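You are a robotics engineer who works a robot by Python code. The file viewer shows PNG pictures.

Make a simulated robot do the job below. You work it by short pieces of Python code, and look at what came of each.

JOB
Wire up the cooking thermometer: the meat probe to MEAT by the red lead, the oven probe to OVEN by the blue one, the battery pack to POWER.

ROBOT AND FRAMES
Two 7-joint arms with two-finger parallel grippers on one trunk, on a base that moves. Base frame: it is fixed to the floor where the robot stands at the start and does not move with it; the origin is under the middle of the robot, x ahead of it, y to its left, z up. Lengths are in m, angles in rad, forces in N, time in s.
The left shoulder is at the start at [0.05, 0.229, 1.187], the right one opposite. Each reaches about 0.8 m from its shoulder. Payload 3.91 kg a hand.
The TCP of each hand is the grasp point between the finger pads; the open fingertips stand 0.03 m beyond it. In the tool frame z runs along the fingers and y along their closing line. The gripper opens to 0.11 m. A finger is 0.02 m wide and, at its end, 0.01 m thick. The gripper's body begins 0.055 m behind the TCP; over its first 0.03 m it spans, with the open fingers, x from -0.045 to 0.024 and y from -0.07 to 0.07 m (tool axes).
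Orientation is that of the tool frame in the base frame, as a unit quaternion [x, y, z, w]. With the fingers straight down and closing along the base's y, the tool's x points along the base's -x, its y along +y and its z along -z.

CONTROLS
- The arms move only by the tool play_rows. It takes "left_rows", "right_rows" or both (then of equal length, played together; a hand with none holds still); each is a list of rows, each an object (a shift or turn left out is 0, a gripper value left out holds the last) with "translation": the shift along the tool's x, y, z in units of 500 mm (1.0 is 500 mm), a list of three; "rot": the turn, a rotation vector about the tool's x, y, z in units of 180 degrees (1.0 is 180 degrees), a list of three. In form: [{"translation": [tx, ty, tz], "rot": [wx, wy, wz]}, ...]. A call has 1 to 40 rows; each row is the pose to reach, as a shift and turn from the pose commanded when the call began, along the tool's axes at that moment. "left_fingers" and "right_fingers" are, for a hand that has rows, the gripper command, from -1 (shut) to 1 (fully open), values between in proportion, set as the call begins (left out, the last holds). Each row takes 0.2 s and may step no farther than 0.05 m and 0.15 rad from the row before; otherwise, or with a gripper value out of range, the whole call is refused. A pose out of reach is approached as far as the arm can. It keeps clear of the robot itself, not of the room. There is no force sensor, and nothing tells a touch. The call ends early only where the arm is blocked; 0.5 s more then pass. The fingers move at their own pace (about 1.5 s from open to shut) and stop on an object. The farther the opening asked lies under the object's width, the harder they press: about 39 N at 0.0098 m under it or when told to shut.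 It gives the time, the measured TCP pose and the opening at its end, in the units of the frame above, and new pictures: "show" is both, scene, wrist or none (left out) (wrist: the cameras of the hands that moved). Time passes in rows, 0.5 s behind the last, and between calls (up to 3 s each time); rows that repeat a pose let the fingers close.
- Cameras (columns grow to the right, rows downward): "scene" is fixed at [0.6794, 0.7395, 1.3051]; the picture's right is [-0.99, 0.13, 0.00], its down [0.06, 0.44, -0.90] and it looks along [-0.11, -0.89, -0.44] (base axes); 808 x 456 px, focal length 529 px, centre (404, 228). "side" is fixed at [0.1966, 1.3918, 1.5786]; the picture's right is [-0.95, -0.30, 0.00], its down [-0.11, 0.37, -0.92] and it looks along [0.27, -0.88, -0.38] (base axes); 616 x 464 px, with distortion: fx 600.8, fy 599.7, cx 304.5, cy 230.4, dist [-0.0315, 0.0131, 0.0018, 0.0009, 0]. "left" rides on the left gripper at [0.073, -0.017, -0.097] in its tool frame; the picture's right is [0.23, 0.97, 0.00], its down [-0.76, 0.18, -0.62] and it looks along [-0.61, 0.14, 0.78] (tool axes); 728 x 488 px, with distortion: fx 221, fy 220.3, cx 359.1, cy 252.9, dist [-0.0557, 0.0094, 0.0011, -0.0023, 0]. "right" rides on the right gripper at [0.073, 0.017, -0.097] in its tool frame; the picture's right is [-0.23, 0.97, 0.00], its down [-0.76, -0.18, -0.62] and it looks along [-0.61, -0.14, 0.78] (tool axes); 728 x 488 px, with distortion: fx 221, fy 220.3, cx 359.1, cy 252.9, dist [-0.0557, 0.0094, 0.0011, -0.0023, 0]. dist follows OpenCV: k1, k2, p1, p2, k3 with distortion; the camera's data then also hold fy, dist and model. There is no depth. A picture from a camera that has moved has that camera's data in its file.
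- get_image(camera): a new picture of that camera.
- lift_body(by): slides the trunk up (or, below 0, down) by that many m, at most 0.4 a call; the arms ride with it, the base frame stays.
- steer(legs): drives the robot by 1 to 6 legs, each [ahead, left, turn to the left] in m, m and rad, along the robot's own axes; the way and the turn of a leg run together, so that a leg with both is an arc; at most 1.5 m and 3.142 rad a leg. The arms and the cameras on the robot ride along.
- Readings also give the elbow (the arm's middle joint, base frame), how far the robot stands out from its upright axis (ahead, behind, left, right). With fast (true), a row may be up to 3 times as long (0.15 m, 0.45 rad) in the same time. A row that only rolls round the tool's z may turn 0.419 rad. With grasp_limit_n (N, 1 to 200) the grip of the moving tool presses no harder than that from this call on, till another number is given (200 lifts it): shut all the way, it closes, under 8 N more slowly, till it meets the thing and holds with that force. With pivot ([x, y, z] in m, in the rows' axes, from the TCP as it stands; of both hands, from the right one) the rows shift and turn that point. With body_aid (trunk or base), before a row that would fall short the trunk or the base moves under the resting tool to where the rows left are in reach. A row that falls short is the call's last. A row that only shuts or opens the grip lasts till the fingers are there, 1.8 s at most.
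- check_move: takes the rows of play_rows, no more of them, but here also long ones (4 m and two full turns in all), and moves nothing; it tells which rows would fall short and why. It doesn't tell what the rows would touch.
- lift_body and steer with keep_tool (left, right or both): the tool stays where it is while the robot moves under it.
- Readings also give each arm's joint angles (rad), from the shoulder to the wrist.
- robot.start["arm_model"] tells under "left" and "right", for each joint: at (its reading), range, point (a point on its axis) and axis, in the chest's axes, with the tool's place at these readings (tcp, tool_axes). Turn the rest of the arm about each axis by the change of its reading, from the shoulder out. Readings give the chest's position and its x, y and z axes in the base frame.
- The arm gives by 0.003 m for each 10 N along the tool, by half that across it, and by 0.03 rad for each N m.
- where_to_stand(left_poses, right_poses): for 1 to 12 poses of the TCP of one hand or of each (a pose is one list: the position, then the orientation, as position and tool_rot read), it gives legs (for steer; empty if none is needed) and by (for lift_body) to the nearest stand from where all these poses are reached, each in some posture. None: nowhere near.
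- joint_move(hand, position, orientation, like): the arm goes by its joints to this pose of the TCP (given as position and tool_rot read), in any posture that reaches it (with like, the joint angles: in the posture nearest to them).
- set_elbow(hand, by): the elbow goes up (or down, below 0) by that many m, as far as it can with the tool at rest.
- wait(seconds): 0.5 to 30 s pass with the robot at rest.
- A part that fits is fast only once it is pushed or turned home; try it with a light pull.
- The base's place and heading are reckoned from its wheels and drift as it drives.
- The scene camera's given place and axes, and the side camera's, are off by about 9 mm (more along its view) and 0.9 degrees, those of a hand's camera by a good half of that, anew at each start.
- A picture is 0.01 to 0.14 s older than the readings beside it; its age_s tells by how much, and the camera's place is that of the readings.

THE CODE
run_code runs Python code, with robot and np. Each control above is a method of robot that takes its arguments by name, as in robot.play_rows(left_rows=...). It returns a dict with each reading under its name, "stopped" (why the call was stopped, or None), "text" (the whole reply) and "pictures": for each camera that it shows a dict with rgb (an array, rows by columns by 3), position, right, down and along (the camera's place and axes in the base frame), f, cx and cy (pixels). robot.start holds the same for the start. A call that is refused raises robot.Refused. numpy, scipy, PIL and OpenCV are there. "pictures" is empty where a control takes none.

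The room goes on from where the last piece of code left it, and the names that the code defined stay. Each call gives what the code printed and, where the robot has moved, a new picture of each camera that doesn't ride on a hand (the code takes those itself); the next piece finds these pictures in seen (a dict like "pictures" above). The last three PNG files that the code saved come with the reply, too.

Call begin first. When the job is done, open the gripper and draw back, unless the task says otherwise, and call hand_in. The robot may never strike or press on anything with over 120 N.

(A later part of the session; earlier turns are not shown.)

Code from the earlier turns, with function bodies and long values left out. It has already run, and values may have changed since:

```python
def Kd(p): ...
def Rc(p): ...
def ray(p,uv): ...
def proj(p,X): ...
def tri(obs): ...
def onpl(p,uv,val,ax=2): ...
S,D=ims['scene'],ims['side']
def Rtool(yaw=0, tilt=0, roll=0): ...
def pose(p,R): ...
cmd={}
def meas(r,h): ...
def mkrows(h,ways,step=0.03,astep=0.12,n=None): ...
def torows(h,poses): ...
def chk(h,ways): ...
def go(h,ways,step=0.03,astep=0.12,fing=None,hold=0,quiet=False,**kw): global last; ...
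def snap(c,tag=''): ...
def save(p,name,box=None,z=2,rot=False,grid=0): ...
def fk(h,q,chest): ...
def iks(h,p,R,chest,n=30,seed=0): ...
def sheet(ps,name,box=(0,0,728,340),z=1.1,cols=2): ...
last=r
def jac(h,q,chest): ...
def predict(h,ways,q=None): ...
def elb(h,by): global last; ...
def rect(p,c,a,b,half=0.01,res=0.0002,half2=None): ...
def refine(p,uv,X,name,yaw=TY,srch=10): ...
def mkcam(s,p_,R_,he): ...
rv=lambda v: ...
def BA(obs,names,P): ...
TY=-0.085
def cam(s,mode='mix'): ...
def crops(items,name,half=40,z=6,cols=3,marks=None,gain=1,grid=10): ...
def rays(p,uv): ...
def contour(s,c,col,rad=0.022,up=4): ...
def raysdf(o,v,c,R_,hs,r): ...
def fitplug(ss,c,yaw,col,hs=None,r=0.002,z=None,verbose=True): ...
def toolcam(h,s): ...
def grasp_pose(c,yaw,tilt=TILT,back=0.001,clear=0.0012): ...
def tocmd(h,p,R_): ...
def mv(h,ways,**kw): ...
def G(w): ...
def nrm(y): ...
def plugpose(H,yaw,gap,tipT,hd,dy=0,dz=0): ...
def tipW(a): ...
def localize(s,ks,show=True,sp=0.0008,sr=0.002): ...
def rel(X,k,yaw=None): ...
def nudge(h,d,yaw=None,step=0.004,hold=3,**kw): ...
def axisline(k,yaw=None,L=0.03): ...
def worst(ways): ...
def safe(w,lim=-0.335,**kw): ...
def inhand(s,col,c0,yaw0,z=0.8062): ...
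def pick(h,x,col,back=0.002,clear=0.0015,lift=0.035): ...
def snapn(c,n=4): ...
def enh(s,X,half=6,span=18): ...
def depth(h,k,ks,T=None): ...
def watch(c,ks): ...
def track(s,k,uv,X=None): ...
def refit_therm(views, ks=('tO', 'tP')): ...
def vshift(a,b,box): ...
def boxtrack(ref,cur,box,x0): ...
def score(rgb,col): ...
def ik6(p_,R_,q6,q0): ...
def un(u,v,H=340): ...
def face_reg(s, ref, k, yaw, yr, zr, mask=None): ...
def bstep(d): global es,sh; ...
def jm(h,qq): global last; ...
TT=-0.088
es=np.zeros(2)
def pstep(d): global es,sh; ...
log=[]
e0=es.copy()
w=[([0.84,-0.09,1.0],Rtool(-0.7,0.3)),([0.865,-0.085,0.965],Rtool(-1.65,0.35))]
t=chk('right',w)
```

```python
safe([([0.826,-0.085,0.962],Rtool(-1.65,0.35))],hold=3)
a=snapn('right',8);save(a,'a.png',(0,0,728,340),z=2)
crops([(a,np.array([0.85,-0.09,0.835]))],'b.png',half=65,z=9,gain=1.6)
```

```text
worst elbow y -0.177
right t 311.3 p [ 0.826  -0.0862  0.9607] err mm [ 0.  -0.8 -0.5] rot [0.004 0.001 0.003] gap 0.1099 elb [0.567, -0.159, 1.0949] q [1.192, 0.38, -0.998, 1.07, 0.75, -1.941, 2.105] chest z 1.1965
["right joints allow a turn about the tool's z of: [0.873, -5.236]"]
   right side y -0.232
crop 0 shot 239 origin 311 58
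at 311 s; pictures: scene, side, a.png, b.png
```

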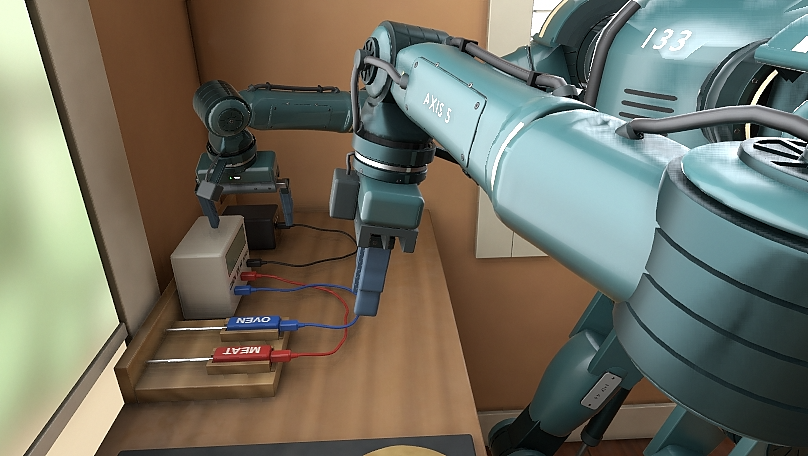

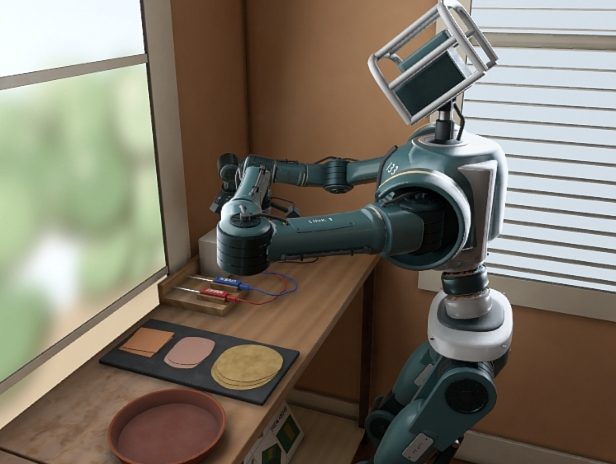

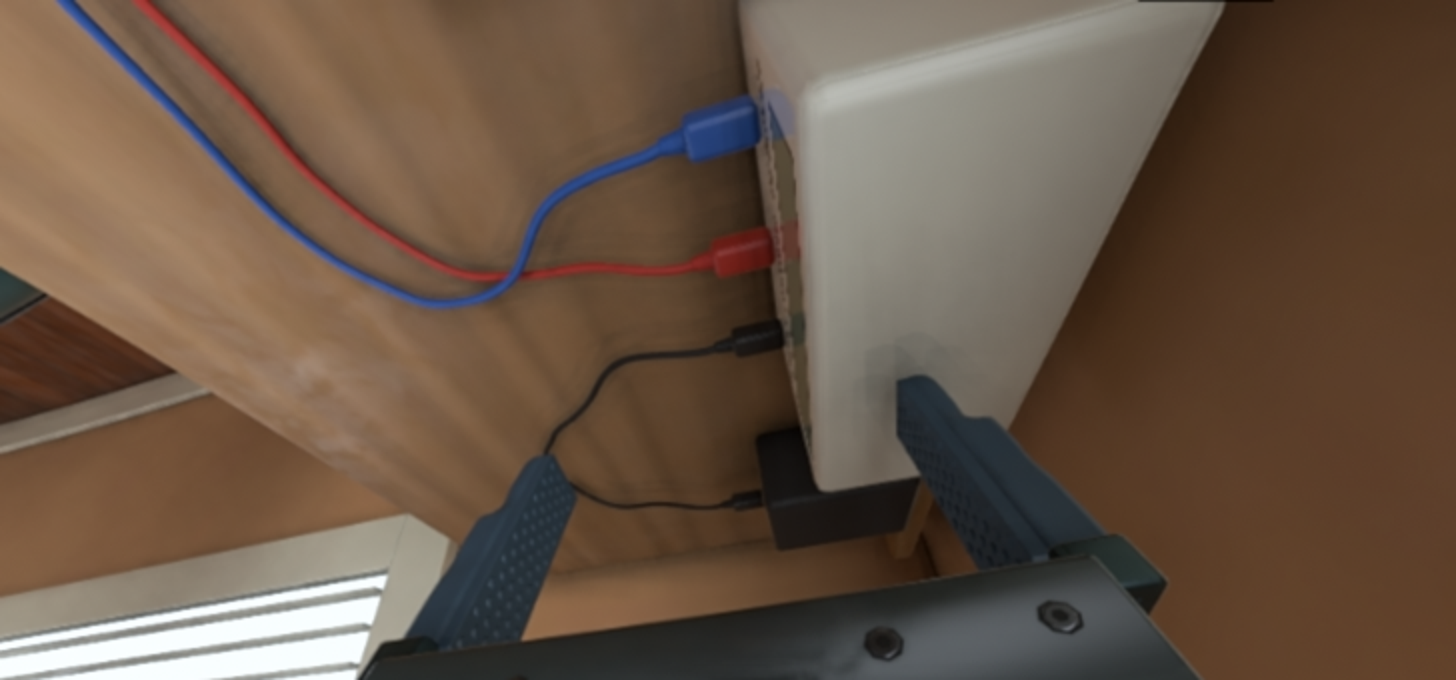

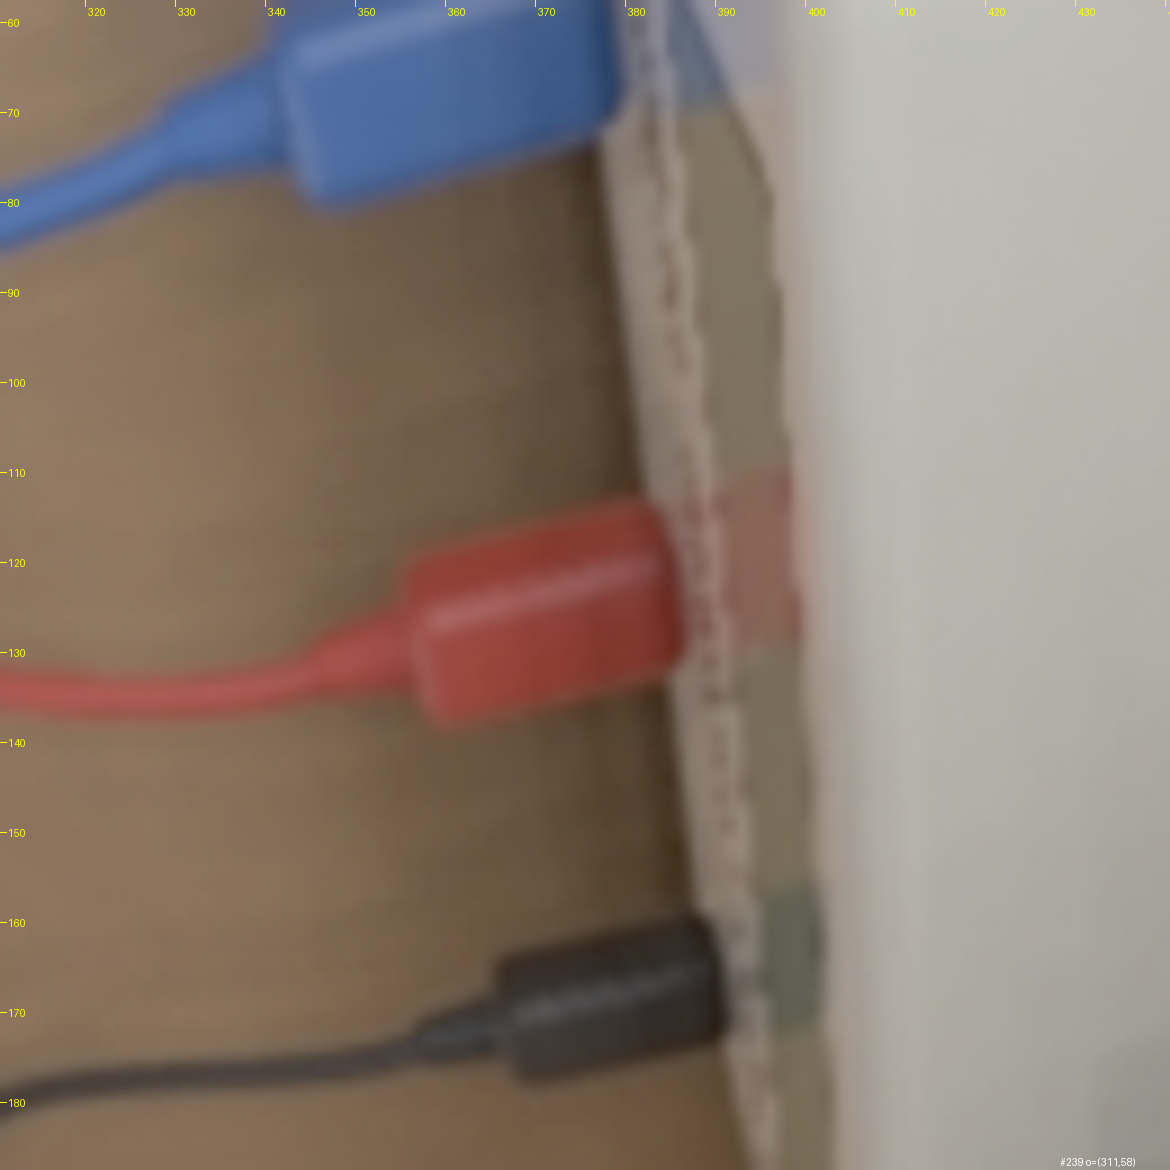

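```python
w=[([0.79,-0.06,1.02],Rtool(-0.9,0.33)),([0.68,0.0,1.06],Rtool(TY,0.3))]
print(chk('right',w));safe(w,hold=1,fing=1)
mv('left',[([0.60,0.33,1.12],Rtool(0,0.15))],fing=1,hold=4)
r=robot.wait(seconds=5);last=r;print(r['text'])
a=snapn('right',4);save(a,'a.png',(0,0,728,340),z=2,rot=True)
f=snap('scene');save(f,'b.png',(100,180,480,456),z=4)
d=snap('side');print(np.abs(d['rgb'][320:464,60:320].astype(float)-D['rgb'][320:464,60:320]).mean())
```

```text
every row is in reach
worst elbow y -0.274
right t 314.7 p [ 0.6791 -0.0007  1.0578] err mm [-1.  -0.2 -1.7] rot [-0.005 -0.004  0.004] gap 0.1099 elb [0.5208, -0.264, 1.1527] q [1.353, 0.78, -1.161, 2.087, 1.255, -1.794, 1.276] chest z 1.1962
["right joints allow a turn about the tool's z of: [1.745, -4.363]"]
   right side y -0.331
left t 316.3 p [0.6002 0.3297 1.121 ] err mm [-0.1  0.2  1.5] rot [ 0.002 -0.     0.006] gap 0.11 elb [0.5102, 0.6172, 1.2378] q [1.74, 0.833, -1.339, 2.21, 1.726, -1.763, 1.4] chest z 1.1968
["left joints allow a turn about the tool's z of: [4.363, -1.571]"]
time: 321.3
left_position: [0.6003, 0.3297, 1.1209]
left_tool_rot: [-0.003, 0.997, 0.002, 0.075]
left_finger_gap: 0.11
left_joint angles: [1.738, 0.833, -1.339, 2.21, 1.726, -1.763, 1.4]
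left_elbow: [0.5102, 0.6172, 1.2378]
right_position: [0.6791, -0.0006, 1.0576]
right_tool_rot: [0.041, 0.988, -0.008, 0.15]
right_finger_gap: 0.1099
right_joint angles: [1.349, 0.78, -1.162, 2.087, 1.253, -1.791, 1.276]
right_elbow: [0.5137, -0.2644, 1.1512]
trunk travel left (down, up): [-0.416, 0.087]
robot x, y, heading: [0.2419, 0.1709, -0.001]
stands out: [0.466, 0.295, 0.509, 0.502]
chest position: [0.2405, 0.1711, 1.1968]
chest axes: [[1.0, -0.0008, 0.0], [0.0008, 1.0, 0.0], [0.0, 0.0, 1.0]]
4.246563390313391
at 321 s; pictures: scene, side, a.png, b.png
```

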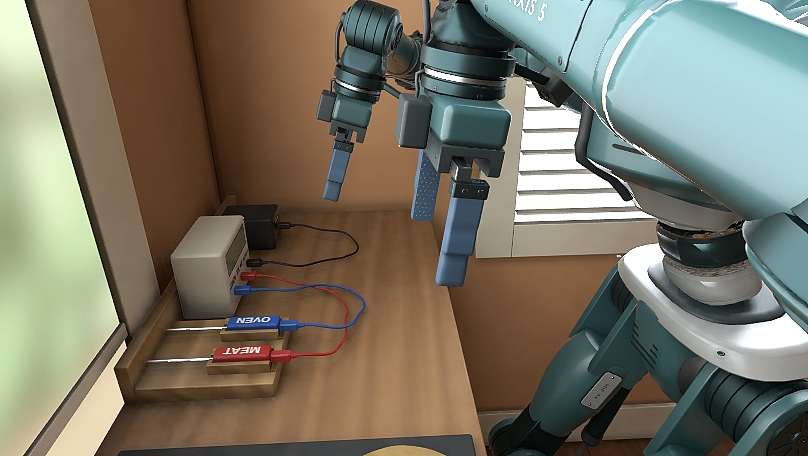

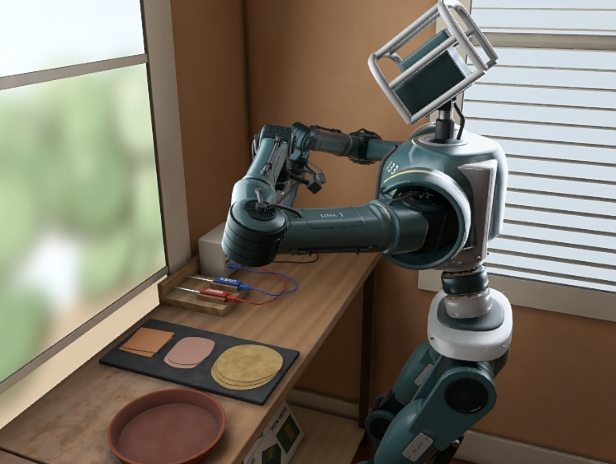

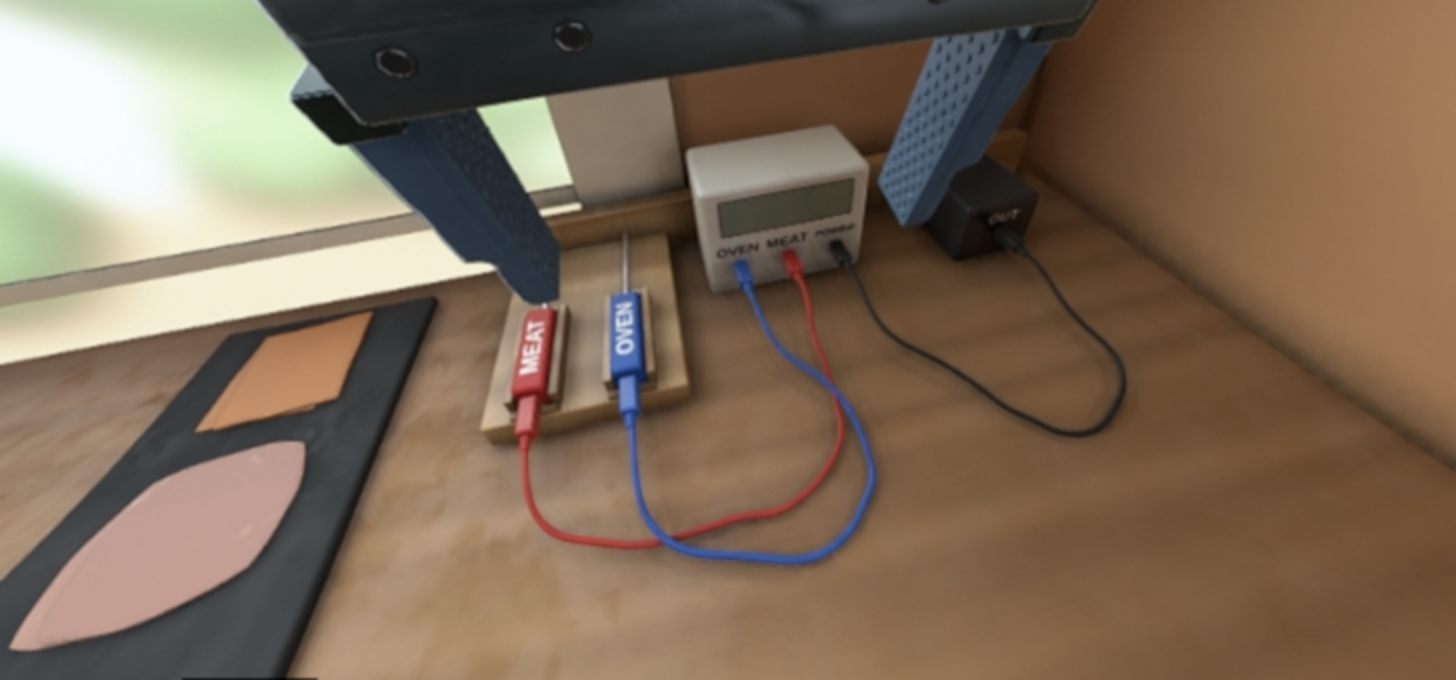

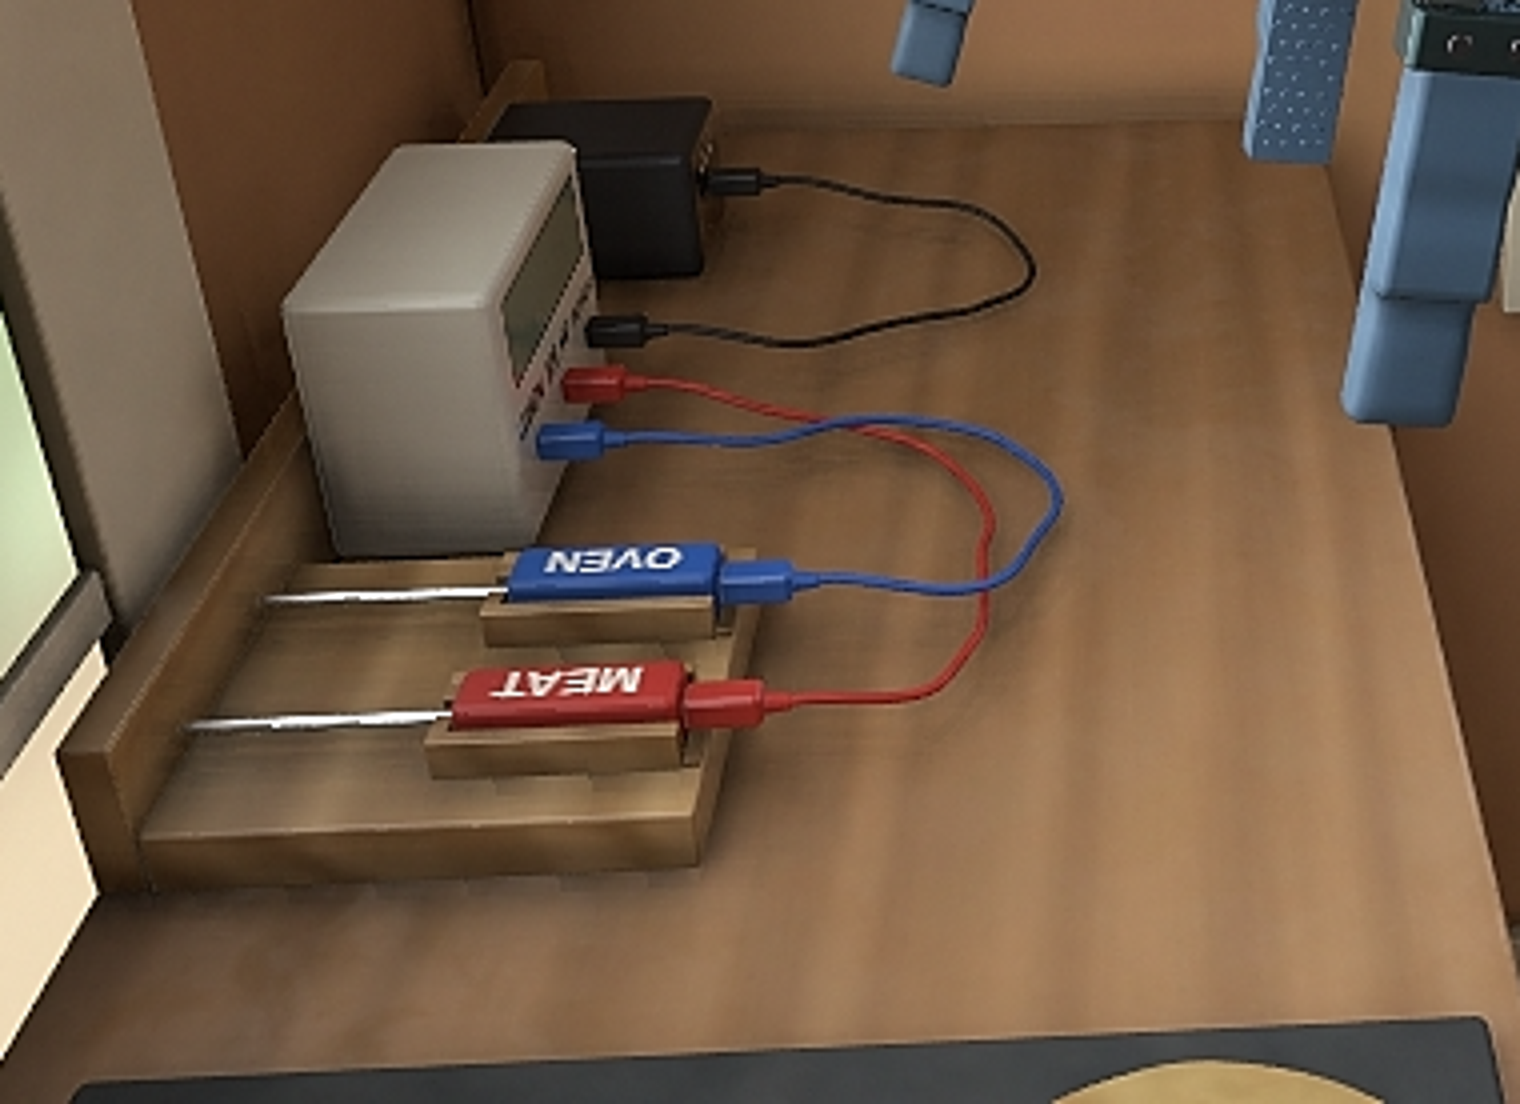

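Request:
hand_in()

```text
Handed in.
```

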